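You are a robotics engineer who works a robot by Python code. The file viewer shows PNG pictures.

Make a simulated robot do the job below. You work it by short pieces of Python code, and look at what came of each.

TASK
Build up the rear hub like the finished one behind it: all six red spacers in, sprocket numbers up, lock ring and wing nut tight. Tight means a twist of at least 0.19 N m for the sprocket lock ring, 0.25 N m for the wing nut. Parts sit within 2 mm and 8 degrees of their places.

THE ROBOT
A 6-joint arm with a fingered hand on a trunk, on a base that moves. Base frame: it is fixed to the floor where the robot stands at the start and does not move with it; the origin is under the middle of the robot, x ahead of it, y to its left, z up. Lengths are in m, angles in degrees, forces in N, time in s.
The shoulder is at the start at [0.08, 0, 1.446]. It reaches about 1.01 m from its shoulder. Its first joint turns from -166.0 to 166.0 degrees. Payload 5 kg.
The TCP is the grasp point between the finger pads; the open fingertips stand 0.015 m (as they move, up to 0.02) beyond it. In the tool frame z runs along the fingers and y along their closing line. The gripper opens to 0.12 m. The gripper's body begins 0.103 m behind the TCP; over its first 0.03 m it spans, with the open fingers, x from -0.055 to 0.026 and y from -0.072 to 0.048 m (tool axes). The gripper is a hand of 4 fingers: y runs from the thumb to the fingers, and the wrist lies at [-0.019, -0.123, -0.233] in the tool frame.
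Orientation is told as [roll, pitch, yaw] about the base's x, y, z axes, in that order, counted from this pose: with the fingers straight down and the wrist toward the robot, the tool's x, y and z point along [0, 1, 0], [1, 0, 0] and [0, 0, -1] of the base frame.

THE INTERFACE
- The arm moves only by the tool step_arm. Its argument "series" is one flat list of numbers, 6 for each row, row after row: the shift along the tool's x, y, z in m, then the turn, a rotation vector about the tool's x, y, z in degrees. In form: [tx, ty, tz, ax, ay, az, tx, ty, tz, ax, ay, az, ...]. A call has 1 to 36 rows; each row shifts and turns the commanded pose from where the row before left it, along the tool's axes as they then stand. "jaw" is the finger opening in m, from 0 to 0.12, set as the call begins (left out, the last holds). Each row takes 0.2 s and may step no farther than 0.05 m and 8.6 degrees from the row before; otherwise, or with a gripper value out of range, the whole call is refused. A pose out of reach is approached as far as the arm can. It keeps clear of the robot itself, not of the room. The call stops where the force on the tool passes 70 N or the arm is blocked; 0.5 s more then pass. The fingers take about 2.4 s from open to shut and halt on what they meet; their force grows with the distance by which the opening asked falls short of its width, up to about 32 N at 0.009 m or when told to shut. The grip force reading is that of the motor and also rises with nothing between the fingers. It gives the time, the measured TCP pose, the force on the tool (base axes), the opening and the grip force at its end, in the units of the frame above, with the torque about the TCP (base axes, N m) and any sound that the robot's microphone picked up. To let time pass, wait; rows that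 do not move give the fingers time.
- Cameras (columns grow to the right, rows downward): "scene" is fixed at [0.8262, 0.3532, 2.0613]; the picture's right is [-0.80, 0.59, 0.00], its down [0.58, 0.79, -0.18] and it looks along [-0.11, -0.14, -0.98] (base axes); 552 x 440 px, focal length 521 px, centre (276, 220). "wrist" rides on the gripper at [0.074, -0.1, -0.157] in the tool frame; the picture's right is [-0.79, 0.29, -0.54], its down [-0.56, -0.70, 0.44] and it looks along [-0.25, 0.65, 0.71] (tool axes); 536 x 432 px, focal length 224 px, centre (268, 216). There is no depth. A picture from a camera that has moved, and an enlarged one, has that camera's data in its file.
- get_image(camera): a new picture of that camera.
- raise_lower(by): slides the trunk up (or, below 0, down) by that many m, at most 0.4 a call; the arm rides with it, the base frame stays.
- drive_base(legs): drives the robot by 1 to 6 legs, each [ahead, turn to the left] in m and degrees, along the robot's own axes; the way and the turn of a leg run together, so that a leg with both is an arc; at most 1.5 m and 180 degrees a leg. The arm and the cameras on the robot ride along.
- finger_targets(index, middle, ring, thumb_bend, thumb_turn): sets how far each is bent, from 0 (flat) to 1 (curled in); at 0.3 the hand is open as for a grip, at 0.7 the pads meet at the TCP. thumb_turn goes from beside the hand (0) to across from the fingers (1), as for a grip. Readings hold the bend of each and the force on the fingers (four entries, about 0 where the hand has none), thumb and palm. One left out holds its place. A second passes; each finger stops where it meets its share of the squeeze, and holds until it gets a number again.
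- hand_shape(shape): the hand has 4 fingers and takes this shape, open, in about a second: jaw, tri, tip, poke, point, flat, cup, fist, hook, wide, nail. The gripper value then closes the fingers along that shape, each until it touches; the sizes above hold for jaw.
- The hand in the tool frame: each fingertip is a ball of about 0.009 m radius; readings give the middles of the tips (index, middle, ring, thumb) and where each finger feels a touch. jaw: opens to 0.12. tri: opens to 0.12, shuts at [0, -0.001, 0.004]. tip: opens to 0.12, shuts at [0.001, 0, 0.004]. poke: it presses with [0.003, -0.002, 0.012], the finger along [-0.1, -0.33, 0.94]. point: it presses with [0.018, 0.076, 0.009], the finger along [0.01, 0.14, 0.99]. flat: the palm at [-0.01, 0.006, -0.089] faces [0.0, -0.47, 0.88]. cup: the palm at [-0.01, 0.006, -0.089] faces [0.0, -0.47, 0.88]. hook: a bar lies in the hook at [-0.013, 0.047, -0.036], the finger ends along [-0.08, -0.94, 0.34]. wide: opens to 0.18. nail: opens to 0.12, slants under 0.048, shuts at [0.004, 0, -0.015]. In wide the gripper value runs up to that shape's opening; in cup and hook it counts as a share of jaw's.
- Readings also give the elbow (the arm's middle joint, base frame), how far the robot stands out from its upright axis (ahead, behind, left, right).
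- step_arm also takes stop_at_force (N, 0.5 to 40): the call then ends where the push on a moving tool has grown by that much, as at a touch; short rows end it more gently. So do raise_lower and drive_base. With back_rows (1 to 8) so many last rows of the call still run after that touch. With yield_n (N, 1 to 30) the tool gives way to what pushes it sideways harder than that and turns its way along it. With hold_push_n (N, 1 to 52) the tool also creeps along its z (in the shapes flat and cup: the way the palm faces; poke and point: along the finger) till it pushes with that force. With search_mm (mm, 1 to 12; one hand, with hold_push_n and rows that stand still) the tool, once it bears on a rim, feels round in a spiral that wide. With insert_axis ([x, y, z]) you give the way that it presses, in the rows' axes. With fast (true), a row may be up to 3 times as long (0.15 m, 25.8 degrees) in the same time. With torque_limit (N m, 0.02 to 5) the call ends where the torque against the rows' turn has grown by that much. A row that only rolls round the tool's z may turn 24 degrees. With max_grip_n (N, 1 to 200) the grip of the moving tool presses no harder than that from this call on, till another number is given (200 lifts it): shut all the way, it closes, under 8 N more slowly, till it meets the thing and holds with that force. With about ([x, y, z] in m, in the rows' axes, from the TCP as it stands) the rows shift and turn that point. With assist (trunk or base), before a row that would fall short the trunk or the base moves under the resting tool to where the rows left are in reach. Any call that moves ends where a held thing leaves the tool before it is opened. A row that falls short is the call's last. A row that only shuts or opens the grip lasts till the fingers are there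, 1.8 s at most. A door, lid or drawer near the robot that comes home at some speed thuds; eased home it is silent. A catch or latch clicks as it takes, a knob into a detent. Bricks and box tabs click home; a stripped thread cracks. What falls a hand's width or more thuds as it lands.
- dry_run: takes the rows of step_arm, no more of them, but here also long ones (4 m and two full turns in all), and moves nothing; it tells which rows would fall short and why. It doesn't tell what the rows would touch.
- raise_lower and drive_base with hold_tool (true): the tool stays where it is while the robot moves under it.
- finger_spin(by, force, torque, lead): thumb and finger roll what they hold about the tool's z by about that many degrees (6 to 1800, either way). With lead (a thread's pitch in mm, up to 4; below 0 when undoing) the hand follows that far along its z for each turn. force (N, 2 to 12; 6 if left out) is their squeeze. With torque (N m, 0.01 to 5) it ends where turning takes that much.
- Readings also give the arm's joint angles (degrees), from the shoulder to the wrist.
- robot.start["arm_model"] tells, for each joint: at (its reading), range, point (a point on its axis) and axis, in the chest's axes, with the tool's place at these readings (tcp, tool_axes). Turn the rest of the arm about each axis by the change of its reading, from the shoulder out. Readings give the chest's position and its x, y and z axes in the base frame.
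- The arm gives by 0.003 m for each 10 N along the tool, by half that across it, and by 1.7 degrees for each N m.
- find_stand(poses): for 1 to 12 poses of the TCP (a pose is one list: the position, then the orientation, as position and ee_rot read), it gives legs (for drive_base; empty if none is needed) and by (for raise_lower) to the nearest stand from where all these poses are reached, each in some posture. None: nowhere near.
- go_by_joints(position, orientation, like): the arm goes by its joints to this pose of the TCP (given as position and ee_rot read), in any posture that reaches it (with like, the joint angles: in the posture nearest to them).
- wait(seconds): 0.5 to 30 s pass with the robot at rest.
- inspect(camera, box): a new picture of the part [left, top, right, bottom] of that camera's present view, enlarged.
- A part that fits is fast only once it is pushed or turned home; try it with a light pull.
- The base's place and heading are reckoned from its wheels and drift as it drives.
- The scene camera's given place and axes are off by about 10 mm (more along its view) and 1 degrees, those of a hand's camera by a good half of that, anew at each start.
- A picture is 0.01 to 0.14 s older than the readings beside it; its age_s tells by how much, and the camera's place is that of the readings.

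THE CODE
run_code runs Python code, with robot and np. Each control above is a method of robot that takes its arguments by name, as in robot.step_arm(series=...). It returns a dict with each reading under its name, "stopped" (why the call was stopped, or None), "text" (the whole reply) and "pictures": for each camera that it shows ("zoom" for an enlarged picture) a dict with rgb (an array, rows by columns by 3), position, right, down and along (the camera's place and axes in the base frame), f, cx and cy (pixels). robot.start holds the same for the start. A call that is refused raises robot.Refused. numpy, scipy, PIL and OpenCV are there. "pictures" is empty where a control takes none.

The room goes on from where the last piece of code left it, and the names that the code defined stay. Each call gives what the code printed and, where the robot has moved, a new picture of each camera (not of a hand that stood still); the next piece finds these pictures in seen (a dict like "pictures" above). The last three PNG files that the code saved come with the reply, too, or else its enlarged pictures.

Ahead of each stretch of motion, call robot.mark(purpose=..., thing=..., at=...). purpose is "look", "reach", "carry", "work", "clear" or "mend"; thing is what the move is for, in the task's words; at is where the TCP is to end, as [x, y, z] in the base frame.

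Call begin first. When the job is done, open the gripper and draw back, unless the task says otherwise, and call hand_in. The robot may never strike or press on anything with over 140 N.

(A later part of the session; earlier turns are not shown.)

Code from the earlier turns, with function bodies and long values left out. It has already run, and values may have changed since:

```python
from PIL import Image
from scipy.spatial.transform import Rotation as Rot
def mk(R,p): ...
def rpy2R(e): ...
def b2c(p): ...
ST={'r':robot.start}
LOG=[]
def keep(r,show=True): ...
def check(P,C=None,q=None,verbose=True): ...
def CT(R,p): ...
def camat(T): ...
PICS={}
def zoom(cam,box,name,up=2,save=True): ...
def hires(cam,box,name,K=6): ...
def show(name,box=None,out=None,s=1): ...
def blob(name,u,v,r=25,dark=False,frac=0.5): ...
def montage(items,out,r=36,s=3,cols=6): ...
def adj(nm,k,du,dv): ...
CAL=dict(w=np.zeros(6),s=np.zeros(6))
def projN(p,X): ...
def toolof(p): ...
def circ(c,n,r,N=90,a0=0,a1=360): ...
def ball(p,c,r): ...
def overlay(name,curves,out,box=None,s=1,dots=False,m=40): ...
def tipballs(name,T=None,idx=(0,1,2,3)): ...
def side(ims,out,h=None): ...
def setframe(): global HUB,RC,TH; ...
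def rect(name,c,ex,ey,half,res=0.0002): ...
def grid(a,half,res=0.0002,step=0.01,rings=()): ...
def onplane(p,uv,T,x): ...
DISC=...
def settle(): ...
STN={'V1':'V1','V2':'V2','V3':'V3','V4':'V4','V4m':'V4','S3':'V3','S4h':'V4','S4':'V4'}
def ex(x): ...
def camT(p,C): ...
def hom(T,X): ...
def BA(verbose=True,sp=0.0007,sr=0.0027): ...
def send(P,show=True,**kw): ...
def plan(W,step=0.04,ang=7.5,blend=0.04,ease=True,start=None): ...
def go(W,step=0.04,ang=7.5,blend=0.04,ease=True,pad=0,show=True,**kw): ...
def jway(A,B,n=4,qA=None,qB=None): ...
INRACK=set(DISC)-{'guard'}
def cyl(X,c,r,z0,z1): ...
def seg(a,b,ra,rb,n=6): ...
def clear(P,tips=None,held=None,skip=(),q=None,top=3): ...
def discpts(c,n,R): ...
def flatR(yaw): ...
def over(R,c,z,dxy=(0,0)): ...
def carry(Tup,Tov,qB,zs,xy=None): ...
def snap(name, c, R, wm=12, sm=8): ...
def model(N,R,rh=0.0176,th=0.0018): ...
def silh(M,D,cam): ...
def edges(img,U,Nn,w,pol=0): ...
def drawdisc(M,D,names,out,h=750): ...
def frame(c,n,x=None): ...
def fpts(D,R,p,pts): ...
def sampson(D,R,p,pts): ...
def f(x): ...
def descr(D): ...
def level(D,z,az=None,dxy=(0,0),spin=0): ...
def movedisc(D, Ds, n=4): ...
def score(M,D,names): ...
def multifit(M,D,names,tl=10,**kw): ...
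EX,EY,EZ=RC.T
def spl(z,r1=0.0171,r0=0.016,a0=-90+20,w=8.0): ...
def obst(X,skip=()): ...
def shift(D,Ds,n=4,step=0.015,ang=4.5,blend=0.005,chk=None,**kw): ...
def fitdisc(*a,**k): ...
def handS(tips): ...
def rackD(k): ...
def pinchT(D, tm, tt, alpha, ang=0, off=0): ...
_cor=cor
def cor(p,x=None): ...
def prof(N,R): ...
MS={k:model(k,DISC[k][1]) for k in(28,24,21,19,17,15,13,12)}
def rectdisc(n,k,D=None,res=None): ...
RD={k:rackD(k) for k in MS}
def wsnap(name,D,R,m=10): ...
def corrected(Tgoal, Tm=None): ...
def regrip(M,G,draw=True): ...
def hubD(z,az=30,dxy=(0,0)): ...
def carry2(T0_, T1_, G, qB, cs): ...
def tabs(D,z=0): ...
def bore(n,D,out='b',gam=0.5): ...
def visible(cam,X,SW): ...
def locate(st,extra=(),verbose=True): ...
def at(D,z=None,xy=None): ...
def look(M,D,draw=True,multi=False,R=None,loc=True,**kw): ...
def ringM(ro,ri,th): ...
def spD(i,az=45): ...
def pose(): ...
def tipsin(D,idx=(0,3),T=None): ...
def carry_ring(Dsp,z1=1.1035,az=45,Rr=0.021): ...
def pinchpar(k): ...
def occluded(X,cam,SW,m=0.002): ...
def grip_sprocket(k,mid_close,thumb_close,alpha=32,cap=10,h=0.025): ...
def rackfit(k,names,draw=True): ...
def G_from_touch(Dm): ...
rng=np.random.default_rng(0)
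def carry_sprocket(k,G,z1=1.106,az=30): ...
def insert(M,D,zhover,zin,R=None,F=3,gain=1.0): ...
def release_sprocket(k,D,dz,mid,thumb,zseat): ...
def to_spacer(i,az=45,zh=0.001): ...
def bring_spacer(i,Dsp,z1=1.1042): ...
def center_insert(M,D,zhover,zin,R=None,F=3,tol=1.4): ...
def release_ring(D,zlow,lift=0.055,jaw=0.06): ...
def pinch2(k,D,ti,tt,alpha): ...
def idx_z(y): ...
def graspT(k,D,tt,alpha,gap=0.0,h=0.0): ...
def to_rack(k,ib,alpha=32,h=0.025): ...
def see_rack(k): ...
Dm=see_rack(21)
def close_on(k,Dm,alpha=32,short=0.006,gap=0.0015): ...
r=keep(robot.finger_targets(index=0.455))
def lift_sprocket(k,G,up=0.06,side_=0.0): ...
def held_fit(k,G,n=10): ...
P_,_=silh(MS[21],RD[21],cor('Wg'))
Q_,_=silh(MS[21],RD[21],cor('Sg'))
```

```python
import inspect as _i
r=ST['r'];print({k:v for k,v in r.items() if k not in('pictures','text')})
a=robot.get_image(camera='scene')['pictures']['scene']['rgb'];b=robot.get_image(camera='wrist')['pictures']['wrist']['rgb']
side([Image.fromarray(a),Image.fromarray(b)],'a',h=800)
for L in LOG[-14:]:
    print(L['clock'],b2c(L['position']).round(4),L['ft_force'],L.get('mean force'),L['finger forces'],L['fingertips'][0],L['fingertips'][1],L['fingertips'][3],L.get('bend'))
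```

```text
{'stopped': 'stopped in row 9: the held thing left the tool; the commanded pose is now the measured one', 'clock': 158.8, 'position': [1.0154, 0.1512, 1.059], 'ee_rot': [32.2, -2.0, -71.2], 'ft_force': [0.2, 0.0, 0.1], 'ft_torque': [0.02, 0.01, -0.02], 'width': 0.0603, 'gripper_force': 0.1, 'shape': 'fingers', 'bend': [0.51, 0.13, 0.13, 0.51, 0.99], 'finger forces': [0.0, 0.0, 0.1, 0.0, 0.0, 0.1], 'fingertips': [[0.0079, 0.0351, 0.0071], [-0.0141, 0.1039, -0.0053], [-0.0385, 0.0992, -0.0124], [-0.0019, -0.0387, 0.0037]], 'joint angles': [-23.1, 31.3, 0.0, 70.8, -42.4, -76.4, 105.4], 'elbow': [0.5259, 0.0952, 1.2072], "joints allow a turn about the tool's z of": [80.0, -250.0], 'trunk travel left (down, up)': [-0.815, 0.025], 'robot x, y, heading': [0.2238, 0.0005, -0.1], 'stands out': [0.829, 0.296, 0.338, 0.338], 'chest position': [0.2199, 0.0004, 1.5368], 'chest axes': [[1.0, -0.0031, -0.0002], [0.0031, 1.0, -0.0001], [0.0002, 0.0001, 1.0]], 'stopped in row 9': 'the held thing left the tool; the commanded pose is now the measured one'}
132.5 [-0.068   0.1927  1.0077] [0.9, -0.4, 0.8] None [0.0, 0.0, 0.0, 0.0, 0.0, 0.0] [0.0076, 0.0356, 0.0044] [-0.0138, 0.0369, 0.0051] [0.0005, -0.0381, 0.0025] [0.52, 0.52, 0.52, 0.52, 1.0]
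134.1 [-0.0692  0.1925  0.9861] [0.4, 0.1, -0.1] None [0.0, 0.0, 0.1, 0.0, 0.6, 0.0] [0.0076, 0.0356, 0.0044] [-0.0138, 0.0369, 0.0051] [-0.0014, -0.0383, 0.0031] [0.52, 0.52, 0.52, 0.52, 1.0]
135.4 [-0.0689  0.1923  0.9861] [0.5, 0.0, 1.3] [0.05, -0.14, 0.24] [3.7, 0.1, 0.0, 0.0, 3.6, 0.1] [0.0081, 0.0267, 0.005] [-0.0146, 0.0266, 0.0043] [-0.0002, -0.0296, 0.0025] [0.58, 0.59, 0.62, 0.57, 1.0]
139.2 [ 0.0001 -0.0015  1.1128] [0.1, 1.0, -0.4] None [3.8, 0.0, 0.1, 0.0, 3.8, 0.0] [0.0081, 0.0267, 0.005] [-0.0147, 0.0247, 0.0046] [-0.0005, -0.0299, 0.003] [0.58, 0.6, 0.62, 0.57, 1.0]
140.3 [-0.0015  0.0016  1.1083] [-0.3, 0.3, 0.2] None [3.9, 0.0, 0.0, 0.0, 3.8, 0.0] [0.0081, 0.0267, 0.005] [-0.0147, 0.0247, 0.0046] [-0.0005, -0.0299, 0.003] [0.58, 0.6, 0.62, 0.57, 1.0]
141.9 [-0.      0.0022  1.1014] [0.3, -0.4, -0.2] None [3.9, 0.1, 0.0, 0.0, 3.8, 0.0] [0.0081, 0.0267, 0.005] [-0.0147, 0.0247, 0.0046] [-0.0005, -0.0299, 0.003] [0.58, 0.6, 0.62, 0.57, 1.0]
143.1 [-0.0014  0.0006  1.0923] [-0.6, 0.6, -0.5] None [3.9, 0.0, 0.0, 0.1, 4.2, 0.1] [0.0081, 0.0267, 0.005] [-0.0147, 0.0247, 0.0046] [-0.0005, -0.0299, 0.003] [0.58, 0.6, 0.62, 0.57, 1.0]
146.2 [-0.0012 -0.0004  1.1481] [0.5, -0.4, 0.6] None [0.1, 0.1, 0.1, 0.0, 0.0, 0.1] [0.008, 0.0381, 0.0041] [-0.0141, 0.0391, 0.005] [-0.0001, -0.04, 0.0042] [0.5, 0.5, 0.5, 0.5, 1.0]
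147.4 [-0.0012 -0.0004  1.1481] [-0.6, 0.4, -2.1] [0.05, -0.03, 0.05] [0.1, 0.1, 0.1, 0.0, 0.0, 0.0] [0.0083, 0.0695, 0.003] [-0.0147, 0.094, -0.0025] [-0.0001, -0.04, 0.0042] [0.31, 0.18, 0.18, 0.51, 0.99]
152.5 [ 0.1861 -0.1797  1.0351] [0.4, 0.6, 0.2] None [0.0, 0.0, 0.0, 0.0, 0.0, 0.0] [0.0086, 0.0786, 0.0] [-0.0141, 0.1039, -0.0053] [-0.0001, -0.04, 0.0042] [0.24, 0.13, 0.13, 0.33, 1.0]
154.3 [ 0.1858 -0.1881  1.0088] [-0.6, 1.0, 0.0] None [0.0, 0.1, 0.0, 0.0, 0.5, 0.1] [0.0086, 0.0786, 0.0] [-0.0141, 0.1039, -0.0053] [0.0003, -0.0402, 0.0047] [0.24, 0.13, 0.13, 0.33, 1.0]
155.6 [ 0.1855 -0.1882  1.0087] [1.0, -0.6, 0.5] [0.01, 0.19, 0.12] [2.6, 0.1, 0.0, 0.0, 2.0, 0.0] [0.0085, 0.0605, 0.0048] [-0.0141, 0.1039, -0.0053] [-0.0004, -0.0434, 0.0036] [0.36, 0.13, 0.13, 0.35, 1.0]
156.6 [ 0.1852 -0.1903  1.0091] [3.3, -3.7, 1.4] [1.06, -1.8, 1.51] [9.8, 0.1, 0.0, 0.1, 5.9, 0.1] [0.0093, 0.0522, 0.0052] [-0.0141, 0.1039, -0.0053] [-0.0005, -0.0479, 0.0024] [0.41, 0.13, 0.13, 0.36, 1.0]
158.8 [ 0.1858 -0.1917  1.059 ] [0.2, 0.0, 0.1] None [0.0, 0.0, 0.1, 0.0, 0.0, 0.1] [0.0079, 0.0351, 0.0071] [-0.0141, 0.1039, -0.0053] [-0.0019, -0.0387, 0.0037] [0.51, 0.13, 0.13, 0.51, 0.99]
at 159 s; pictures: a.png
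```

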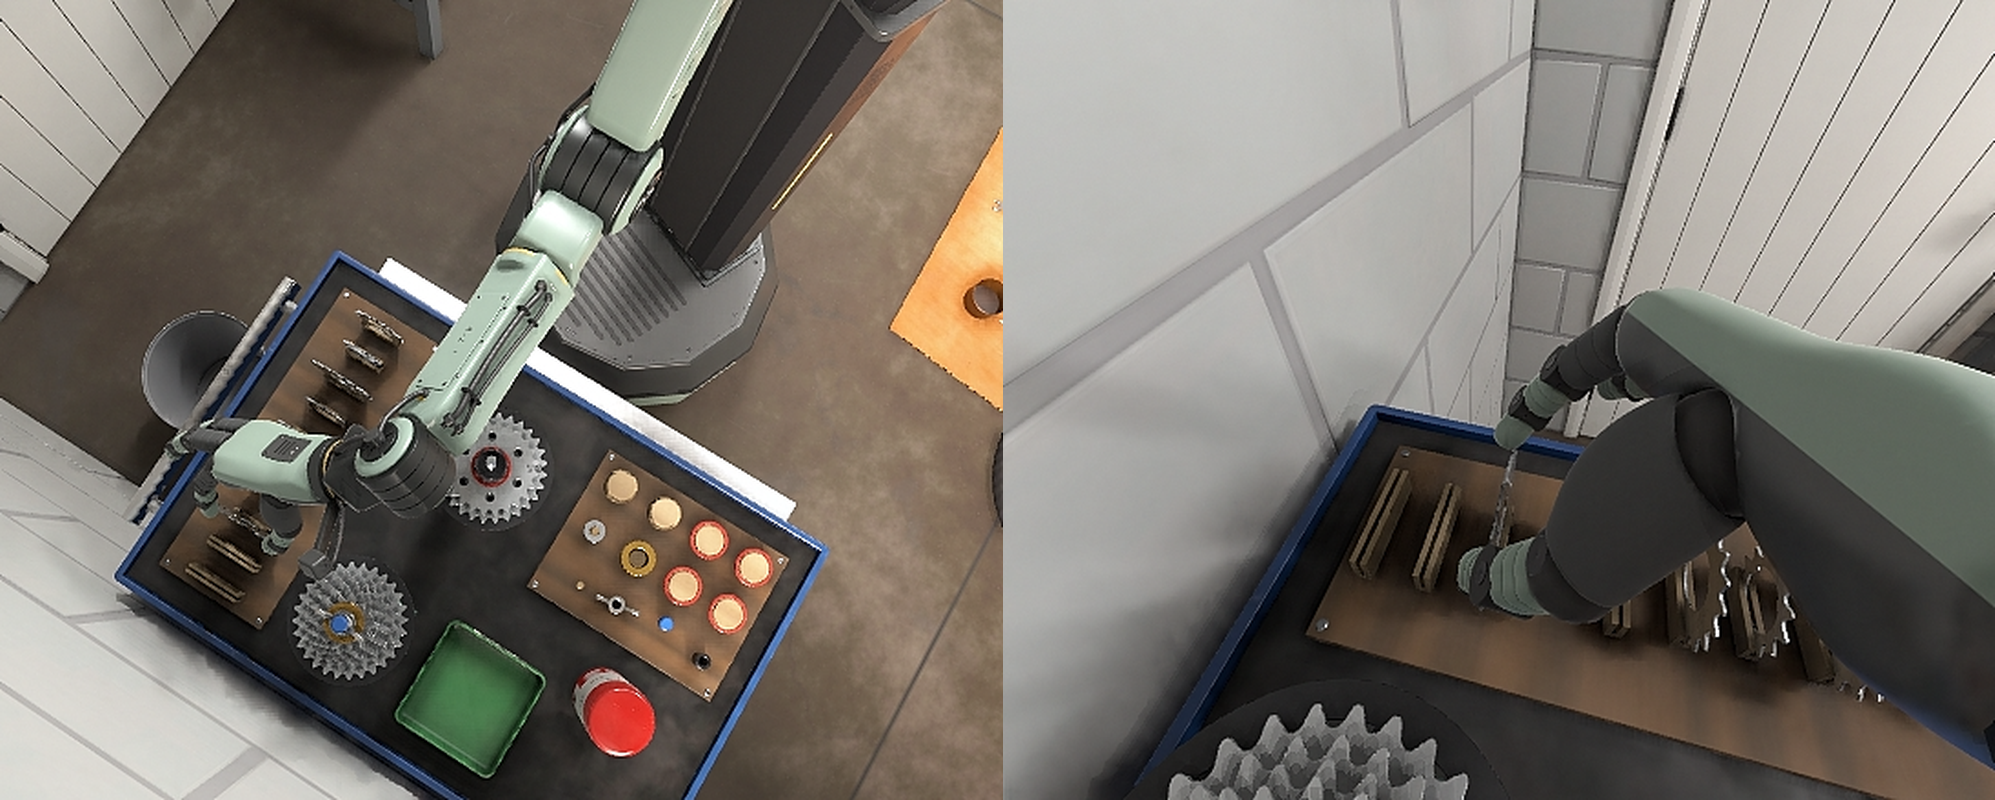

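```python
for i,L in enumerate(LOG):
    f=lambda v:[round(x*1000,1) for x in v]
    print(i,L['clock'],f(b2c(L['position'])),L.get('shape'),'F',L.get('mean force') or L['ft_force'],'ff',L['finger forces'][:2],L['finger forces'][4],'I',f(L['fingertips'][0]),'M',f(L['fingertips'][1]),'T',f(L['fingertips'][3]),L['width'],'S' if L['stopped'] else '')
```

```text
-12.2), np.float64(1102.7)] fingers F [-0.4, -0.2, -0.2] ff [0.1, 6.7] 6.9 I [14.5, 110.0, -23.8] M [-16.4, 95.3, 0.1] T [6.0, -32.2, 8.3] 0.1322 S
40 78.1 [np.float64(-32.1), np.float64(-11.4), np.float64(1095.7)] fingers F [0.1, 0.0, -0.5] ff [0.0, 6.9] 6.8 I [14.5, 110.0, -23.8] M [-15.6, 96.1, 0.2] T [6.0, -32.2, 8.3] 0.1322 
41 79.7 [np.float64(-31.1), np.float64(-11.5), np.float64(1079.1)] fingers F [-0.9, -0.8, -1.3] ff [0.0, 6.6] 7.3 I [14.5, 110.0, -23.8] M [-14.9, 94.9, 0.4] T [6.0, -32.2, 8.3] 0.1322 
42 80.5 [np.float64(-30.9), np.float64(-11.3), np.float64(1079.4)] fingers F [-0.48, 0.3, -0.28] ff [0.0, 0.1] 0.1 I [14.5, 110.0, -23.8] M [-15.1, 107.4, -6.9] T [2.7, -38.1, 7.7] 0.137 
43 81.9 [np.float64(-57.0), np.float64(39.8), np.float64(1107.7)] fingers F [-0.1, 0.4, 0.7] ff [0.0, 0.0] 0.1 I [14.5, 110.0, -23.8] M [-14.4, 108.3, -8.4] T [2.7, -38.1, 7.7] 0.1375 
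44 84.6 [np.float64(-67.3), np.float64(135.4), np.float64(1006.4)] jaw F [0.3, -0.6, 0.5] ff [0.0, 0.0] 0.1 I [8.2, 35.9, 5.5] M [-14.6, 36.0, 5.1] T [0.0, -37.0, 4.1] 0.0545 
45 86.2 [np.float64(-69.0), np.float64(133.9), np.float64(986.3)] jaw F [0.3, 0.0, 0.4] ff [0.0, 0.0] 0.6 I [8.2, 35.9, 5.5] M [-14.6, 36.0, 5.1] T [0.0, -37.0, 4.1] 0.0544 
46 87.5 [np.float64(-69.0), np.float64(134.0), np.float64(986.1)] jaw F [0.12, -0.17, 0.16] ff [2.8, 0.1] 2.9 I [8.5, 28.2, 5.4] M [-13.5, 27.8, 4.2] T [0.0, -28.7, 3.4] 0.0391 
47 91.0 [np.float64(-0.5), np.float64(-0.3), np.float64(1108.5)] jaw F [0.9, -0.4, -0.9] ff [1.8, 0.0] 1.9 I [8.5, 28.2, 5.4] M [-14.3, 25.6, 4.2] T [-0.2, -29.8, 3.2] 0.0376 
48 92.9 [np.float64(-1.2), np.float64(2.2), np.float64(1101.2)] jaw F [-0.1, 0.1, 0.3] ff [2.1, 0.0] 1.7 I [8.5, 28.2, 5.4] M [-14.3, 25.6, 4.2] T [0.5, -29.8, 3.8] 0.0356 
49 94.1 [np.float64(-2.2), np.float64(2.2), np.float64(1089.0)] jaw F [0.8, 0.0, 0.8] ff [1.4, 0.0] 1.3 I [8.5, 28.2, 5.4] M [-14.1, 25.8, 3.8] T [0.5, -29.8, 3.8] 0.0369 
50 97.1 [np.float64(-2.5), np.float64(1.7), np.float64(1149.5)] jaw F [0.0, 1.0, 0.3] ff [0.0, 0.1] 0.0 I [7.8, 38.4, 5.0] M [-13.3, 37.8, 4.3] T [-0.1, -41.0, 4.3] 0.0563 
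51 98.3 [np.float64(-2.4), np.float64(1.6), np.float64(1149.3)] fingers F [0.01, 0.32, 0.19] ff [0.0, 0.0] 0.0 I [12.1, 91.6, -8.6] M [-15.0, 87.2, 1.9] T [0.0, -19.9, 5.0] 0.0982 
52 102.2 [np.float64(106.6), np.float64(-161.2), np.float64(1111.8)] fingers F [-0.2, -0.7, 0.2] ff [0.0, 0.1] 0.0 I [14.1, 112.8, -27.0] M [-14.8, 89.0, 0.9] T [-3.4, -39.5, 7.5] 0.143 
53 103.8 [np.float64(116.6), np.float64(-173.8), np.float64(1050.8)] fingers F [-0.1, -0.6, 0.7] ff [0.0, 0.0] 0.0 I [14.1, 112.8, -27.0] M [-14.8, 89.0, 0.9] T [-3.4, -39.5, 7.5] 0.143 
54 105.3 [np.float64(114.0), np.float64(-175.4), np.float64(1025.0)] fingers F [0.9, 0.4, -0.2] ff [0.1, 0.0] 0.1 I [15.2, 112.0, -24.6] M [-14.8, 89.0, 0.9] T [-5.1, -45.7, 6.4] 0.1462 
55 106.6 [np.float64(113.6), np.float64(-174.5), np.float64(1025.6)] fingers F [-0.45, 0.18, 0.19] ff [0.0, 4.9] 6.0 I [15.2, 114.3, -26.8] M [-15.5, 79.7, 5.5] T [0.8, -33.2, 8.1] 0.1365 
56 108.6 [np.float64(114.2), np.float64(-174.3), np.float64(1068.7)] fingers F [-0.2, -0.9, 0.1] ff [0.1, 0.0] 0.1 I [15.1, 111.8, -26.8] M [-14.3, 71.2, 6.0] T [-1.2, -19.1, 7.1] 0.121 S
57 109.8 [np.float64(114.0), np.float64(-174.3), np.float64(1068.7)] fingers F [0.16, -0.07, 0.19] ff [0.0, 0.0] 0.1 I [14.7, 110.6, -25.8] M [-13.9, 89.8, 0.6] T [-1.2, -30.4, 7.8] 0.1318 
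58 111.1 [np.float64(114.6), np.float64(-175.4), np.float64(1061.1)] fingers F [-0.7, 1.4, 1.1] ff [0.0, 0.1] 0.0 I [14.7, 110.6, -25.8] M [-13.9, 89.8, 0.6] T [-4.5, -41.5, 7.3] 0.1418 
59 113.0 [np.float64(117.4), np.float64(-174.7), np.float64(1025.0)] fingers F [0.3, -0.1, -0.4] ff [0.1, 0.0] 0.0 I [14.7, 110.6, -25.8] M [-13.9, 89.8, 0.6] T [-4.5, -41.5, 7.3] 0.1417 
60 114.3 [np.float64(117.4), np.float64(-176.1), np.float64(1024.6)] fingers F [-0.17, -0.29, -0.11] ff [0.1, 8.1] 6.4 I [14.7, 110.6, -25.8] M [-13.9, 78.1, 2.9] T [-2.4, -36.3, 7.9] 0.1369 
61 116.1 [np.float64(115.6), np.float64(-176.3), np.float64(1076.4)] fingers F [0.0, 0.8, -1.3] ff [0.0, 7.2] 7.3 I [14.7, 110.6, -25.8] M [-13.5, 74.4, 5.5] T [6.9, -37.3, 8.2] 0.1375 
62 117.4 [np.float64(116.6), np.float64(-175.6), np.float64(1117.1)] fingers F [-0.6, -0.3, -0.4] ff [0.0, 7.2] 7.3 I [14.7, 110.6, -25.8] M [-13.5, 74.4, 5.5] T [6.9, -37.3, 8.2] 0.1375 
63 122.3 [np.float64(-18.6), np.float64(-8.9), np.float64(1159.4)] fingers F [0.1, -0.7, -0.4] ff [0.0, 7.3] 7.5 I [14.7, 110.6, -25.8] M [-13.5, 74.4, 5.5] T [6.8, -37.4, 7.5] 0.1374 
64 124.0 [np.float64(-19.6), np.float64(-3.1), np.float64(1101.7)] fingers F [0.2, -0.2, -0.7] ff [0.1, 7.3] 7.3 I [14.7, 110.6, -25.8] M [-13.5, 74.4, 5.5] T [6.8, -37.4, 7.5] 0.1374 
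65 125.9 [np.float64(-20.9), np.float64(-3.3), np.float64(1095.0)] fingers F [-0.4, -0.3, -0.6] ff [0.0, 7.5] 7.4 I [14.7, 110.6, -25.8] M [-13.5, 74.4, 5.5] T [6.8, -37.4, 7.5] 0.1372 
66 127.0 [np.float64(-20.6), np.float64(-3.0), np.float64(1088.4)] fingers F [-0.6, -0.5, 0.0] ff [0.0, 7.2] 7.5 I [14.7, 110.6, -25.8] M [-13.5, 74.4, 5.5] T [6.8, -37.4, 7.5] 0.1372 
67 127.9 [np.float64(-20.4), np.float64(-2.9), np.float64(1088.8)] fingers F [-0.09, 0.08, -0.13] ff [0.0, 0.0] 0.0 I [14.7, 110.6, -25.8] M [-13.3, 89.2, 1.2] T [-4.8, -57.9, 4.4] 0.1589 
68 129.3 [np.float64(-49.1), np.float64(44.6), np.float64(1110.5)] fingers F [-0.3, 0.3, 0.1] ff [0.0, 0.0] 0.0 I [14.7, 110.6, -25.8] M [-13.3, 89.2, 1.2] T [-6.2, -57.9, 5.3] 0.159 
69 132.5 [np.float64(-68.0), np.float64(192.7), np.float64(1007.7)] jaw F [0.9, -0.4, 0.8] ff [0.0, 0.0] 0.0 I [7.6, 35.6, 4.4] M [-13.8, 36.9, 5.1] T [0.5, -38.1, 2.5] 0.0545 
70 134.1 [np.float64(-69.2), np.float64(192.5), np.float64(986.1)] jaw F [0.4, 0.1, -0.1] ff [0.0, 0.0] 0.6 I [7.6, 35.6, 4.4] M [-13.8, 36.9, 5.1] T [-1.4, -38.3, 3.1] 0.0543 
71 135.4 [np.float64(-68.9), np.float64(192.3), np.float64(986.1)] jaw F [0.05, -0.14, 0.24] ff [3.7, 0.1] 3.6 I [8.1, 26.7, 5.0] M [-14.6, 26.6, 4.3] T [-0.2, -29.6, 2.5] 0.0373 
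72 139.2 [np.float64(0.1), np.float64(-1.5), np.float64(1112.8)] jaw F [0.1, 1.0, -0.4] ff [3.8, 0.0] 3.8 I [8.1, 26.7, 5.0] M [-14.7, 24.7, 4.6] T [-0.5, -29.9, 3.0] 0.0365 
73 140.3 [np.float64(-1.5), np.float64(1.6), np.float64(1108.3)] jaw F [-0.3, 0.3, 0.2] ff [3.9, 0.0] 3.8 I [8.1, 26.7, 5.0] M [-14.7, 24.7, 4.6] T [-0.5, -29.9, 3.0] 0.0365 
74 141.9 [np.float64(-0.0), np.float64(2.2), np.float64(1101.4)] jaw F [0.3, -0.4, -0.2] ff [3.9, 0.1] 3.8 I [8.1, 26.7, 5.0] M [-14.7, 24.7, 4.6] T [-0.5, -29.9, 3.0] 0.0365 
75 143.1 [np.float64(-1.4), np.float64(0.6), np.float64(1092.3)] jaw F [-0.6, 0.6, -0.5] ff [3.9, 0.0] 4.2 I [8.1, 26.7, 5.0] M [-14.7, 24.7, 4.6] T [-0.5, -29.9, 3.0] 0.0365 
76 146.2 [np.float64(-1.2), np.float64(-0.4), np.float64(1148.1)] jaw F [0.5, -0.4, 0.6] ff [0.1, 0.1] 0.0 I [8.0, 38.1, 4.1] M [-14.1, 39.1, 5.0] T [-0.1, -40.0, 4.2] 0.0584 
77 147.4 [np.float64(-1.2), np.float64(-0.4), np.float64(1148.1)] fingers F [0.05, -0.03, 0.05] ff [0.1, 0.1] 0.0 I [8.3, 69.5, 3.0] M [-14.7, 94.0, -2.5] T [-0.1, -40.0, 4.2] 0.0959 
78 152.5 [np.float64(186.1), np.float64(-179.7), np.float64(1035.1)] fingers F [0.4, 0.6, 0.2] ff [0.0, 0.0] 0.0 I [8.6, 78.6, 0.0] M [-14.1, 103.9, -5.3] T [-0.1, -40.0, 4.2] 0.1051 
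79 154.3 [np.float64(185.8), np.float64(-188.1), np.float64(1008.8)] fingers F [-0.6, 1.0, 0.0] ff [0.0, 0.1] 0.5 I [8.6, 78.6, 0.0] M [-14.1, 103.9, -5.3] T [0.3, -40.2, 4.7] 0.1054 
80 155.6 [np.float64(185.5), np.float64(-188.2), np.float64(1008.7)] fingers F [0.01, 0.19, 0.12] ff [2.6, 0.1] 2.0 I [8.5, 60.5, 4.8] M [-14.1, 103.9, -5.3] T [-0.4, -43.4, 3.6] 0.0885 
81 156.6 [np.float64(185.2), np.float64(-190.3), np.float64(1009.1)] fingers F [1.06, -1.8, 1.51] ff [9.8, 0.1] 5.9 I [9.3, 52.2, 5.2] M [-14.1, 103.9, -5.3] T [-0.5, -47.9, 2.4] 0.0855 
82 158.8 [np.float64(185.8), np.float64(-191.7), np.float64(1059.0)] fingers F [0.2, 0.0, 0.1] ff [0.0, 0.0] 0.0 I [7.9, 35.1, 7.1] M [-14.1, 103.9, -5.3] T [-1.9, -38.7, 3.7] 0.0603 S
at 159 s; pictures: none, as the robot has not moved
```

```python
f=lambda v:' '.join('%.1f'%(x*1000) for x in v)
for i,L in enumerate(LOG[:40]):
    print(i,L['clock'],L.get('shape'),'ff',L['finger forces'][:2],L['finger forces'][4],'I',f(L['fingertips'][0]),'M',f(L['fingertips'][1]),'R',f(L['fingertips'][2]),'T',f(L['fingertips'][3]),L['bend'][3:],'S' if L['stopped'] else '')
```

```text
0 1.6 jaw ff [0.0, 0.0] 0.0 I 7.8 68.5 4.0 M -13.3 68.5 4.7 R -36.1 69.6 0.1 T 0.6 -68.7 1.4 [0.3, 0.97] 
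1 3.3 jaw ff [0.1, 0.0] 0.0 I 7.8 68.5 4.0 M -13.3 68.5 4.7 R -36.1 69.6 0.1 T 0.6 -68.7 1.4 [0.3, 0.97] 
2 5.5 jaw ff [0.0, 0.0] 0.0 I 7.8 68.5 4.0 M -13.3 68.5 4.7 R -36.1 69.6 0.1 T 0.6 -68.7 1.4 [0.3, 0.97] 
3 7.3 jaw ff [0.1, 0.1] 0.0 I 7.8 68.5 4.0 M -13.3 68.5 4.7 R -36.1 69.6 0.1 T 0.6 -68.7 1.4 [0.3, 0.97] 
4 8.6 fingers ff [0.0, 0.0] 0.0 I 9.0 81.6 -2.2 M -13.9 106.9 -6.7 R -40.4 103.3 -16.3 T -0.9 -79.8 -2.0 [0.17, 1.0] 
5 11.0 fingers ff [0.0, 0.0] 0.1 I 9.0 81.6 -2.2 M -13.7 109.8 -8.8 R -40.4 103.3 -16.3 T -0.9 -79.8 -2.0 [0.18, 1.0] 
6 11.9 tri ff [0.0, 0.0] 0.0 I 10.7 69.2 4.2 M -12.0 69.6 4.1 R -34.0 -8.6 -57.5 T 0.4 -69.4 1.4 [0.33, 0.97] 
7 15.9 tri ff [0.0, 0.0] 0.0 I 11.9 22.6 5.6 M -11.6 23.0 5.4 R -32.3 -8.1 -65.2 T 0.3 -23.9 2.8 [0.61, 1.0] 
8 17.5 tri ff [0.1, 0.1] 0.0 I 11.9 22.6 5.6 M -11.6 23.0 5.4 R -32.3 -8.1 -65.2 T 0.3 -23.9 2.8 [0.61, 1.0] 
9 19.0 tri ff [12.1, 9.6] 21.6 I 11.2 6.5 5.2 M -11.0 5.6 2.9 R -32.3 -7.5 -68.3 T 0.4 -8.6 3.2 [0.69, 1.0] 
10 20.5 tri ff [18.0, 10.5] 28.6 I 8.5 6.2 4.8 M -15.8 4.3 3.0 R -34.5 -4.8 -78.5 T 0.7 -9.4 3.0 [0.69, 1.0] 
11 26.0 tri ff [5.2, 14.0] 19.1 I 8.0 -7.8 -0.9 M -11.3 10.8 6.9 R -34.5 -4.8 -78.5 T -17.3 -0.2 -2.5 [0.71, 1.0] 
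12 27.1 tri ff [2.6, 15.4] 18.0 I 9.1 -1.8 3.2 M -9.2 11.2 8.2 R -34.5 -4.8 -78.5 T -15.5 3.8 -2.6 [0.73, 1.0] 
13 30.6 tri ff [3.0, 7.6] 10.3 I 11.2 -0.5 4.0 M -9.2 11.2 8.2 R -34.5 -4.8 -78.5 T -11.8 -0.9 -0.8 [0.72, 1.0] 
14 32.4 tri ff [2.5, 6.8] 9.1 I 11.7 1.4 4.1 M -9.2 11.2 8.2 R -34.5 -4.8 -78.5 T -12.2 -1.8 -0.3 [0.72, 1.0] 
15 33.4 tri ff [2.7, 6.5] 8.7 I 11.7 1.4 4.1 M -9.2 11.2 8.2 R -34.5 -4.8 -78.5 T -11.4 -1.7 -0.1 [0.72, 1.0] 
16 35.3 tri ff [2.8, 6.3] 8.7 I 11.7 1.4 4.1 M -9.2 11.2 8.2 R -34.5 -4.8 -78.5 T -11.4 -1.7 -0.1 [0.72, 1.0] 
17 37.2 tri ff [4.0, 5.3] 9.5 I 11.3 -0.3 4.5 M -9.2 11.2 8.2 R -34.5 -4.8 -78.5 T -10.7 -3.2 -0.7 [0.71, 1.0] 
18 38.8 tri ff [0.1, 0.0] 0.0 I 10.6 23.5 5.2 M -9.8 23.5 4.9 R -33.2 -8.6 -66.4 T -0.5 -25.8 2.9 [0.59, 1.0] 
19 46.0 tri ff [0.0, 0.1] 0.1 I 10.6 23.5 5.2 M -9.8 23.5 4.9 R -33.2 -7.2 -66.1 T -0.2 -24.2 3.1 [0.59, 1.0] 
20 47.3 fingers ff [0.1, 0.0] 0.0 I 8.8 40.9 6.4 M -14.2 40.1 9.2 R -34.7 -7.1 -54.9 T -3.1 -45.9 4.4 [0.47, 1.0] 
21 48.2 jaw ff [0.0, 0.0] 0.0 I 7.2 66.5 3.9 M -15.4 69.0 5.0 R -35.5 61.0 1.6 T -0.5 -69.6 2.4 [0.33, 0.97] 
22 49.5 fingers ff [0.0, 0.0] 0.1 I 11.1 80.0 -1.4 M -14.3 87.6 -1.4 R -39.6 85.9 -6.0 T 2.1 -58.1 4.3 [0.34, 0.97] 
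23 51.2 fingers ff [0.0, 0.1] 0.0 I 13.3 98.9 -12.7 M -13.3 102.6 -5.2 R -39.7 103.5 -14.8 T 8.1 -74.0 0.9 [0.17, 1.0] 
24 52.5 fingers ff [0.0, 0.0] 0.1 I 14.1 104.4 -18.1 M -14.7 103.4 -4.5 R -39.7 103.5 -14.8 T 0.4 -68.7 1.3 [0.32, 0.98] 
25 53.7 fingers ff [0.1, 0.0] 0.0 I 14.4 112.6 -26.3 M -14.7 103.4 -4.5 R -39.7 103.5 -14.8 T 1.4 -68.6 3.3 [0.32, 0.99] 
26 55.0 fingers ff [0.1, 0.1] 0.1 I 15.3 113.9 -28.1 M -14.7 103.4 -4.5 R -39.7 103.5 -14.8 T 0.8 -69.9 2.2 [0.3, 0.97] 
27 56.3 fingers ff [0.1, 0.0] 0.1 I 14.8 116.6 -30.4 M -14.7 103.4 -4.5 R -39.7 103.5 -14.8 T -5.1 -66.8 2.6 [0.32, 1.0] 
28 57.6 fingers ff [0.0, 0.1] 0.0 I 14.1 113.8 -27.4 M -14.7 103.4 -4.5 R -39.7 103.5 -14.8 T 3.2 -71.1 2.3 [0.3, 0.98] 
29 59.0 fingers ff [0.0, 0.0] 0.0 I 14.5 110.0 -23.8 M -14.7 103.4 -4.5 R -39.7 103.5 -14.8 T 3.6 -63.1 4.1 [0.32, 1.0] 
30 59.9 fingers ff [0.0, 0.0] 0.0 I 14.5 110.0 -23.8 M -14.7 103.4 -4.5 R -39.7 103.5 -14.8 T 3.5 -62.1 3.6 [0.32, 1.0] 
31 61.0 fingers ff [0.1, 0.1] 0.0 I 14.5 110.0 -23.8 M -14.7 103.4 -4.5 R -39.7 103.5 -14.8 T 2.5 -41.8 7.4 [0.17, 1.0] 
32 62.7 fingers ff [0.0, 0.0] 0.0 I 14.5 110.0 -23.8 M -14.7 103.4 -4.5 R -39.7 103.5 -14.8 T 1.9 -43.4 6.8 [0.17, 1.0] 
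33 64.4 fingers ff [0.1, 0.1] 0.0 I 14.5 110.0 -23.8 M -14.7 103.4 -4.5 R -39.7 103.5 -14.8 T 0.7 -49.7 7.0 [0.32, 0.98] 
34 65.6 fingers ff [0.0, 6.6] 7.7 I 14.5 110.0 -23.8 M -15.2 94.8 0.5 R -39.7 103.5 -14.8 T 3.5 -33.9 8.7 [0.21, 0.98] 
35 67.1 fingers ff [0.1, 6.9] 6.7 I 14.5 110.0 -23.8 M -15.2 94.8 0.5 R -39.7 103.5 -14.8 T 5.3 -33.5 8.1 [0.18, 0.98] 
36 68.7 fingers ff [0.0, 6.8] 6.8 I 14.5 110.0 -23.8 M -15.2 94.8 0.5 R -39.7 103.5 -14.8 T 6.0 -32.2 8.3 [0.18, 0.98] 
37 73.7 fingers ff [0.0, 6.8] 6.9 I 14.5 110.0 -23.8 M -15.2 94.8 0.5 R -39.7 103.5 -14.8 T 6.0 -32.2 8.3 [0.17, 0.98] 
38 75.1 fingers ff [0.1, 6.8] 6.8 I 14.5 110.0 -23.8 M -15.2 94.8 0.5 R -39.7 103.5 -14.8 T 6.0 -32.2 8.3 [0.17, 0.98] 
39 76.5 fingers ff [0.1, 6.7] 6.9 I 14.5 110.0 -23.8 M -16.4 95.3 0.1 R -39.7 103.5 -14.8 T 6.0 -32.2 8.3 [0.17, 0.98] S
at 159 s; pictures: none, as the robot has not moved
```

```python
def Tlog(L): return mk(rpy2R(L['ee_rot']),L['position'])
for k,ids,idx in((28,(33,34,35,36),(1,3)),(24,(54,55,56),(1,3)),(24,(59,60,61),(1,3)),(21,(79,80,81,82),(0,3))):
    print(k)
    for i in ids:
        L=LOG[i];Di=np.linalg.inv(RD[k])@Tlog(L)
        tp=[hom(Di,np.array(L['fingertips'][j])) for j in idx]
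        tc=[(j,t) for j,t in enumerate(L.get('touch') or []) if t is not None]
        print(' ',i,'tips',[f(t) for t in tp],'dist',round(np.linalg.norm(tp[0]-tp[1])*1000,1),'touch',[(j,f(hom(Di,np.array(t))),'rel',f(Di[:3,:3]@(np.array(t)-L['fingertips'][min(j,3)]))) for j,t in tc],'F',(RD[k][:3,:3].T@np.array(L.get('mean force') or L['ft_force'])).round(1))
print(LOG[81]['text']);print(LOG[82]['text'])
```

```text
28
  33 tips ['75.4 1.0 -0.0', '-78.9 -1.5 3.4'] dist 154.3 touch [] F [-0.2  0.   0.1]
  34 tips ['64.4 -2.7 -1.3', '-65.9 -0.4 -2.4'] dist 130.3 touch [(1, '56.8 -1.4 -1.1', 'rel', '-7.6 1.3 0.2'), (3, '-57.8 4.4 -2.1', 'rel', '8.1 4.7 0.3')] F [-0.5 -0.1  0.3]
  35 tips ['66.2 9.3 -0.9', '-63.9 13.1 -3.5'] dist 130.1 touch [(1, '60.6 11.2 -0.5', 'rel', '-5.5 1.9 0.4'), (3, '-55.5 17.9 -1.8', 'rel', '8.4 4.7 1.7')] F [ 0.  -1.6  0.5]
  36 tips ['65.3 104.2 -0.6', '-63.6 108.2 -3.9'] dist 129.0 touch [(1, '59.7 106.7 0.4', 'rel', '-5.6 2.6 1.0'), (3, '-57.3 111.4 -2.1', 'rel', '6.3 3.2 1.8')] F [ 0.7 -0.8 -0.2]
24
  54 tips ['66.0 -0.7 4.2', '-69.1 -1.9 7.2'] dist 135.2 touch [] F [-0.  -0.2 -1. ]
  55 tips ['55.8 -4.2 3.3', '-58.2 0.6 0.6'] dist 114.1 touch [(1, '50.2 -2.2 2.4', 'rel', '-5.6 2.0 -0.9'), (3, '-49.9 1.1 1.4', 'rel', '8.3 0.4 0.9')] F [-0.3  0.2  0.4]
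  56 tips ['47.0 39.0 4.0', '-44.1 43.7 2.1'] dist 91.3 touch [] F [0.8 0.1 0.5]
24
  59 tips ['66.1 0.5 0.5', '-65.7 -2.3 2.0'] dist 131.8 touch [] F [ 0.2 -0.4 -0.3]
  60 tips ['55.9 -1.8 0.5', '-59.2 -2.0 -0.5'] dist 115.1 touch [(1, '48.2 -1.5 0.7', 'rel', '-7.6 0.3 0.2'), (3, '-50.9 1.7 -0.1', 'rel', '8.3 3.7 0.4')] F [ 0.2 -0.1  0.3]
  61 tips ['52.1 47.8 2.7', '-61.0 54.7 -4.7'] dist 113.6 touch [(1, '46.9 47.8 3.0', 'rel', '-5.2 0.1 0.3'), (3, '-53.5 59.9 1.6', 'rel', '7.5 5.2 6.3')] F [-0.7 -1.3 -0.4]
21
  79 tips ['67.6 4.1 2.2', '-50.8 -8.4 -2.0'] dist 119.2 touch [(3, '-41.6 -7.0 -1.0', 'rel', '9.2 1.4 1.0')] F [-1.2  0.   0.2]
  80 tips ['50.0 -0.7 -1.4', '-54.0 -8.1 -0.8'] dist 104.3 touch [(0, '42.1 -0.3 0.5', 'rel', '-7.9 0.4 1.9'), (3, '-44.7 -6.8 -1.0', 'rel', '9.3 1.3 -0.3')] F [-0.2  0.1 -0.1]
  81 tips ['43.9 -0.2 -2.7', '-56.5 -7.1 0.1'] dist 100.6 touch [(0, '37.9 1.6 1.4', 'rel', '-6.0 1.8 4.1'), (3, '-49.6 -6.6 0.1', 'rel', '6.9 0.5 -0.1')] F [ 2.1  1.5 -0.3]
  82 tips ['28.3 46.4 -4.2', '-45.9 41.5 0.6'] dist 74.5 touch [] F [ 0.1  0.1 -0.2]
clock: 156.6
position: [1.0143, 0.1522, 1.0091]
ee_rot: [32.4, -2.3, -71.1]
ft_force: [3.3, -3.7, 1.4]
mean force: [1.06, -1.8, 1.51]
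ft_torque: [-0.09, -0.04, 0.12]
width: 0.0855
gripper_force: 7.8
shape: fingers
bend: [0.41, 0.13, 0.13, 0.36, 1.0]
finger forces: [9.8, 0.1, 0.0, 0.1, 5.9, 0.1]
fingertips: [[0.0093, 0.0522, 0.0052], [-0.0141, 0.1039, -0.0053], [-0.0385, 0.0992, -0.0124], [-0.0005, -0.0479, 0.0024]]
touch: [[0.0066, 0.0466, 0.0011], -, -, [0.0001, -0.041, 0.0025]]
joint angles: [-23.4, 31.2, 0.0, 62.7, -44.3, -70.5, 111.4]
elbow: [0.5281, 0.0941, 1.2051]
trunk travel left (down, up): [-0.815, 0.025]
robot x, y, heading: [0.2238, 0.0005, -0.1]
stands out: [0.835, 0.296, 0.338, 0.338]
chest position: [0.221, -0.0004, 1.5362]
chest axes: [[1.0, -0.0032, -0.0002], [0.0032, 1.0, 0.0003], [0.0002, -0.0003, 1.0]]
clock: 158.8
position: [1.0154, 0.1512, 1.059]
ee_rot: [32.2, -2.0, -71.2]
ft_force: [0.2, 0.0, 0.1]
ft_torque: [0.02, 0.01, -0.02]
width: 0.0603
gripper_force: 0.1
shape: fingers
bend: [0.51, 0.13, 0.13, 0.51, 0.99]
finger forces: [0.0, 0.0, 0.1, 0.0, 0.0, 0.1]
fingertips: [[0.0079, 0.0351, 0.0071], [-0.0141, 0.1039, -0.0053], [-0.0385, 0.0992, -0.0124], [-0.0019, -0.0387, 0.0037]]
joint angles: [-23.1, 31.3, 0.0, 70.8, -42.4, -76.4, 105.4]
elbow: [0.5259, 0.0952, 1.2072]
joints allow a turn about the tool's z of: [80.0, -250.0]
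trunk travel left (down, up): [-0.815, 0.025]
robot x, y, heading: [0.2238, 0.0005, -0.1]
stands out: [0.829, 0.296, 0.338, 0.338]
chest position: [0.2199, 0.0004, 1.5368]
chest axes: [[1.0, -0.0031, -0.0002], [0.0031, 1.0, -0.0001], [0.0002, 0.0001, 1.0]]
stopped in row 9: the held thing left the tool; the commanded pose is now the measured one
at 159 s; pictures: none, as the robot has not moved
```

```python
hires('wrist',[215,275,400,430],'Wr');show('Wr',out='a',s=1.2)
hires('scene',[80,235,190,345],'Sr');show('Sr',out='b',s=1.5)
print(DISC)
```

```text
{'guard': (0.2655, 0.066, 0), 28: (0.2272, 0.0587, 28), 21: (0.1895, 0.0446, 21), 'rust': (0.1515, 0.0366, 17), 24: (0.1136, 0.0506, 24), 17: (0.0755, 0.0366, 17), 13: (0.0375, 0.0285, 13), 19: (-0.0005, 0.0406, 19), 12: (-0.0402, 0.0265, 12), 15: (-0.0765, 0.0325, 15)}
at 159 s; pictures: a.png, b.png
```

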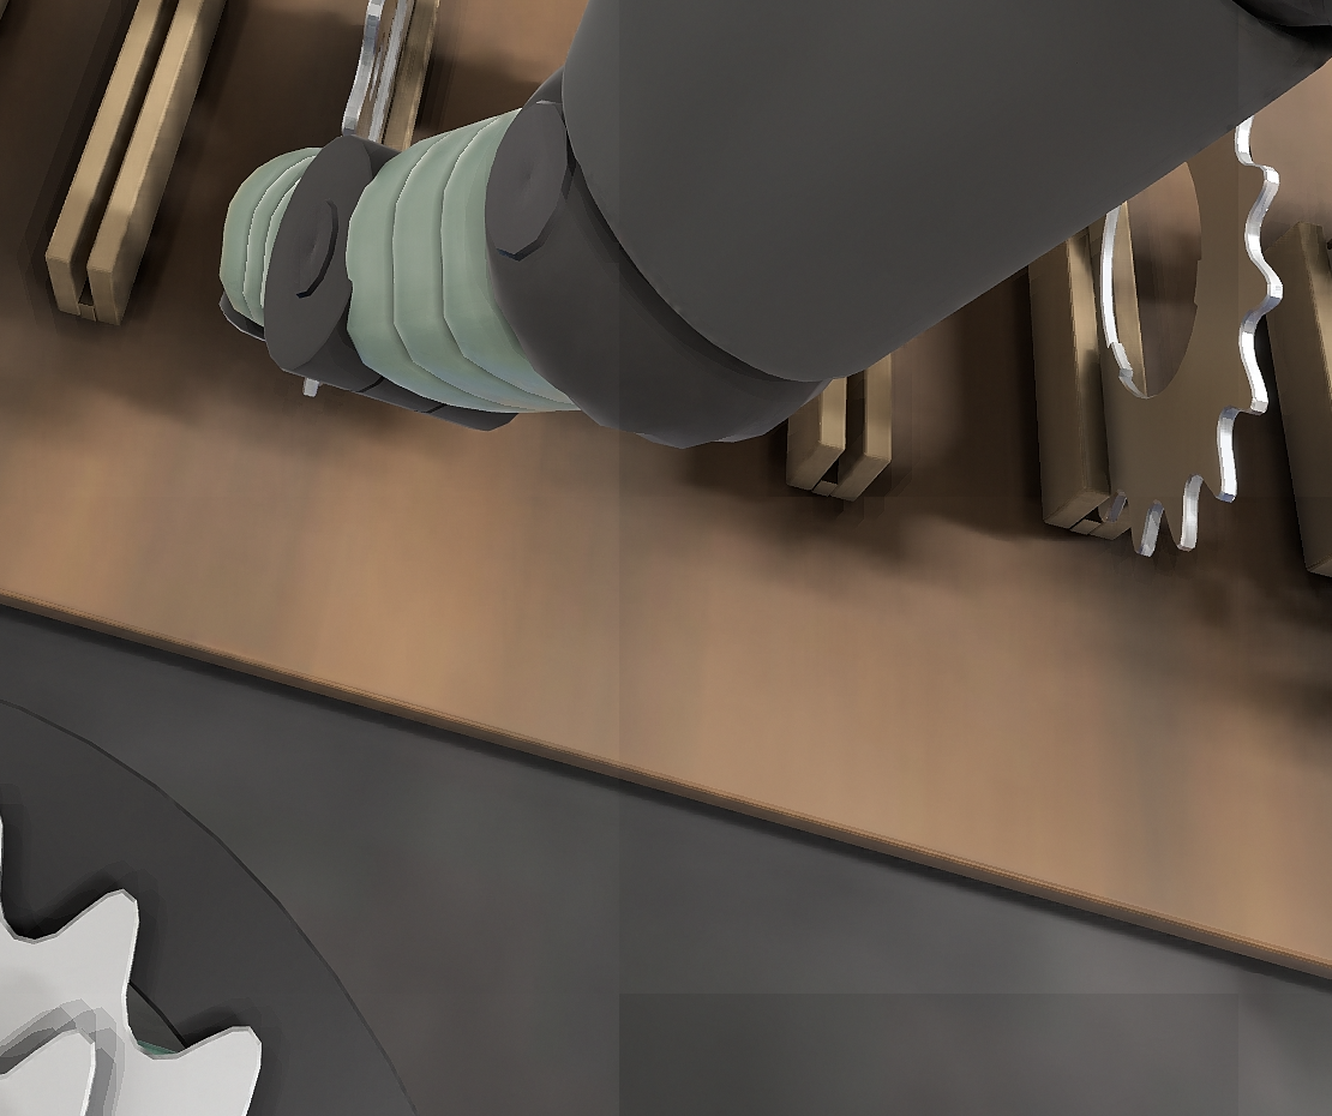

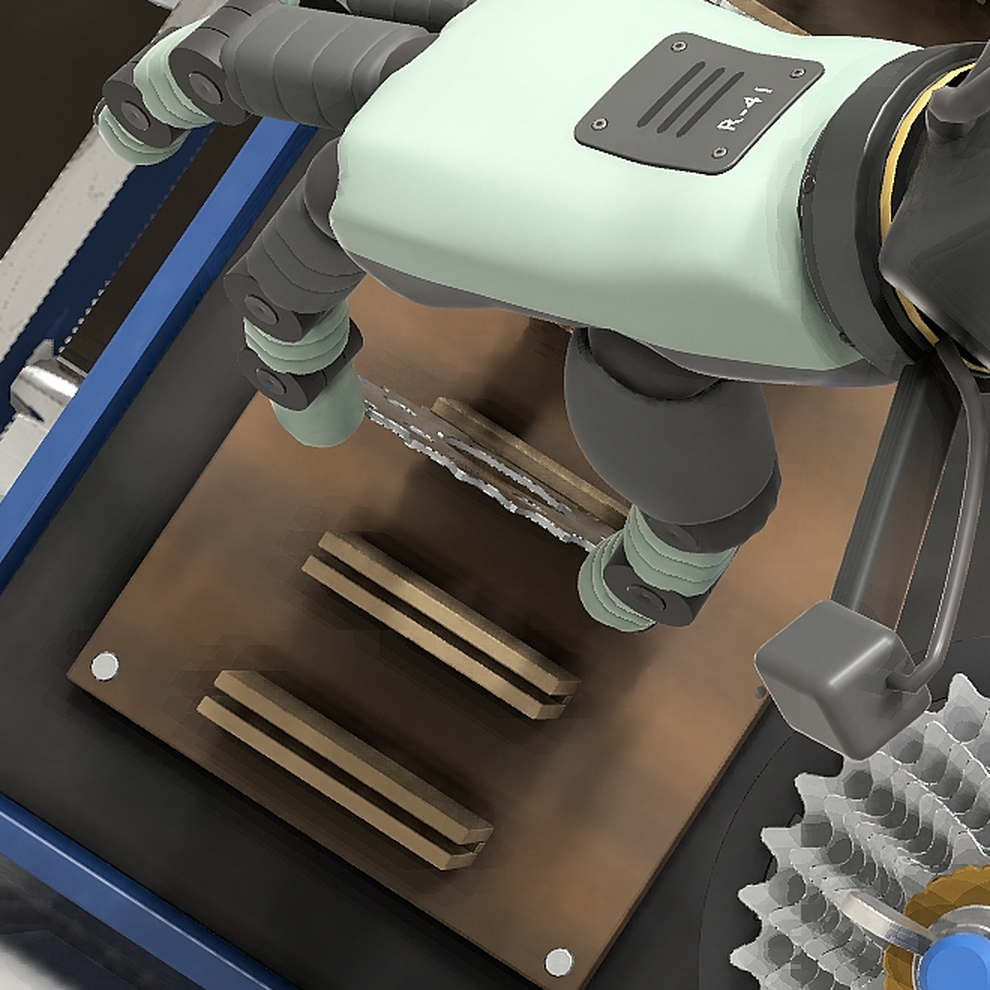

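```python
print('Dm-RD',f(b2c(Dm[:3,3])-b2c(RD[21][:3,3])))
hires('wrist',[235,205,305,340],'Wt');STN.pop('Wt',None)
P_,_=silh(MS[21],RD[21],cor('Wt'))
im=overlay('Wt',[hom(RD[21],P_)]+tipballs('Wt',idx=(0,3)),None,box=(0,0,420,810),s=1.4,dots=True)
im2=overlay('Wt',[],None,box=(0,0,420,810),s=1.4)
side([im,im2],'a')
```

```text
Dm-RD -0.0 -0.2 0.0
at 159 s; pictures: a.png
```

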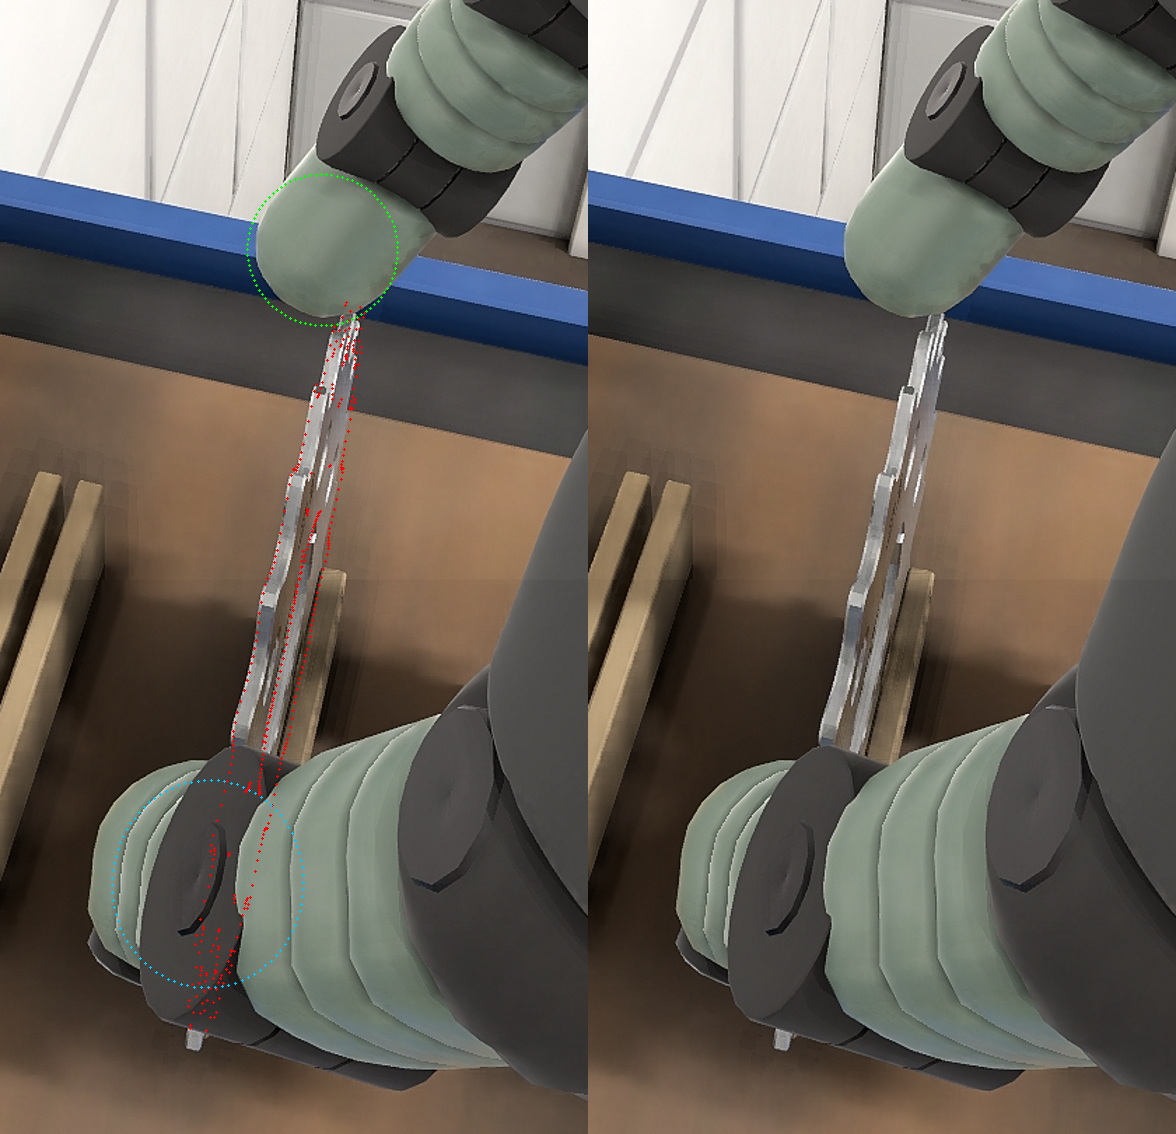

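```python
def ibend(y): return float(np.interp(y,[0.009,0.0351,0.0685,0.0786,0.0816,0.111],[0.62,0.455,0.3,0.24,0.2,0.03]))
def gpose(k,D,yt,F=4,alpha=32):
    tt=[-0.0002,yt-F/700,0.0037-0.0002*F];L=2*(DISC[k][1]+0.0066)*np.cos(np.radians(pinchpar(k)[0]));y=tt[1]+np.sqrt(L*L-0.0085**2)
    return pinchT(D,[0.0083,y,idx_z(y)],tt,alpha,*pinchpar(k)),y,F/700+0.0011
def off(T,D,dx=0,h=0,dn=0):
    T=T.copy();T[:3,3]+=D[:3,0]*dx+h*EZ+D[:3,2]*dn;return T
def tipview(k,D,out='a',idx=(0,3)):
    wsnap('Wt',D,DISC[k][1]+0.012,14);STN.pop('Wt',None);CAL['TT'].pop('Wt',None)
    U=projN(_cor(dict(robot.start['pictures']['scene'],cam='scene')),hom(D,circ([0,0,0],[0,0,1],DISC[k][1]+0.015)));hires('scene',[*(U.min(0)-8),*(U.max(0)+8)],'St')
    P_,_=silh(MS[k],D,cor('Wt'));a=overlay('Wt',[hom(D,P_)]+tipballs('Wt',idx=idx),None,s='fit',dots=True,m=30)
    U=np.vstack([projN(cor('Wt'),c) for c in [hom(D,P_)]+tipballs('Wt',idx=idx)]);box=(int(U[:,0].min()-30),int(U[:,1].min()-30),int(U[:,0].max()+30),int(U[:,1].max()+30))
    side([a,overlay('Wt',[],None,box=box,s='fit'),Image.fromarray(PICS['St']['rgb'])],out,h=900)
k=21
Dm=see_rack(k)
Tg,y,sh=gpose(k,RD[k],-0.040);print(y,sh,ibend(y-0.007))
Tm=toolof('Wg')
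A=off(Tg,RD[k],-sh-0.0062,0.03);B=off(Tg,RD[k],-sh-0.0062,0.002);C=off(Tg,RD[k],-sh+0.0022,0)
P=plan([corrected(A,Tm),corrected(B,Tm),corrected(C,Tm)],step=0.012,ang=4,blend=0.003)
tg=[[0.0085,0.0765,0.001],[-0.014,0.103,-0.005],[-0.04,0.098,-0.012],[0,-0.04,0.004]];check(P);clear(P[:-3],tg)
print([f(hom(np.linalg.inv(RD[k])@T,np.array(tg[i]))) for T in (B,C) for i in (0,3)])
```

```text
seen offset mm [ 0.3  1.6 -0.4]
0.05604499574052412 0.0068142857142857146 0.39028519940774736
rows 7 margin 39 err 0.0 maxdq 1.9 end q [-24.  31.  62. -45. -71. 113.]
clear: [(('hand', 'rack21'), 4.0, 3), (('arm', 'axle'), 21.3, 3), (('hand', 'rackrust'), 27.0, 3)]
['58.2 6.7 3.7', '-57.9 -6.1 -0.3', '66.6 4.7 3.7', '-49.5 -8.1 -0.3']
at 159 s; pictures: a.png
```

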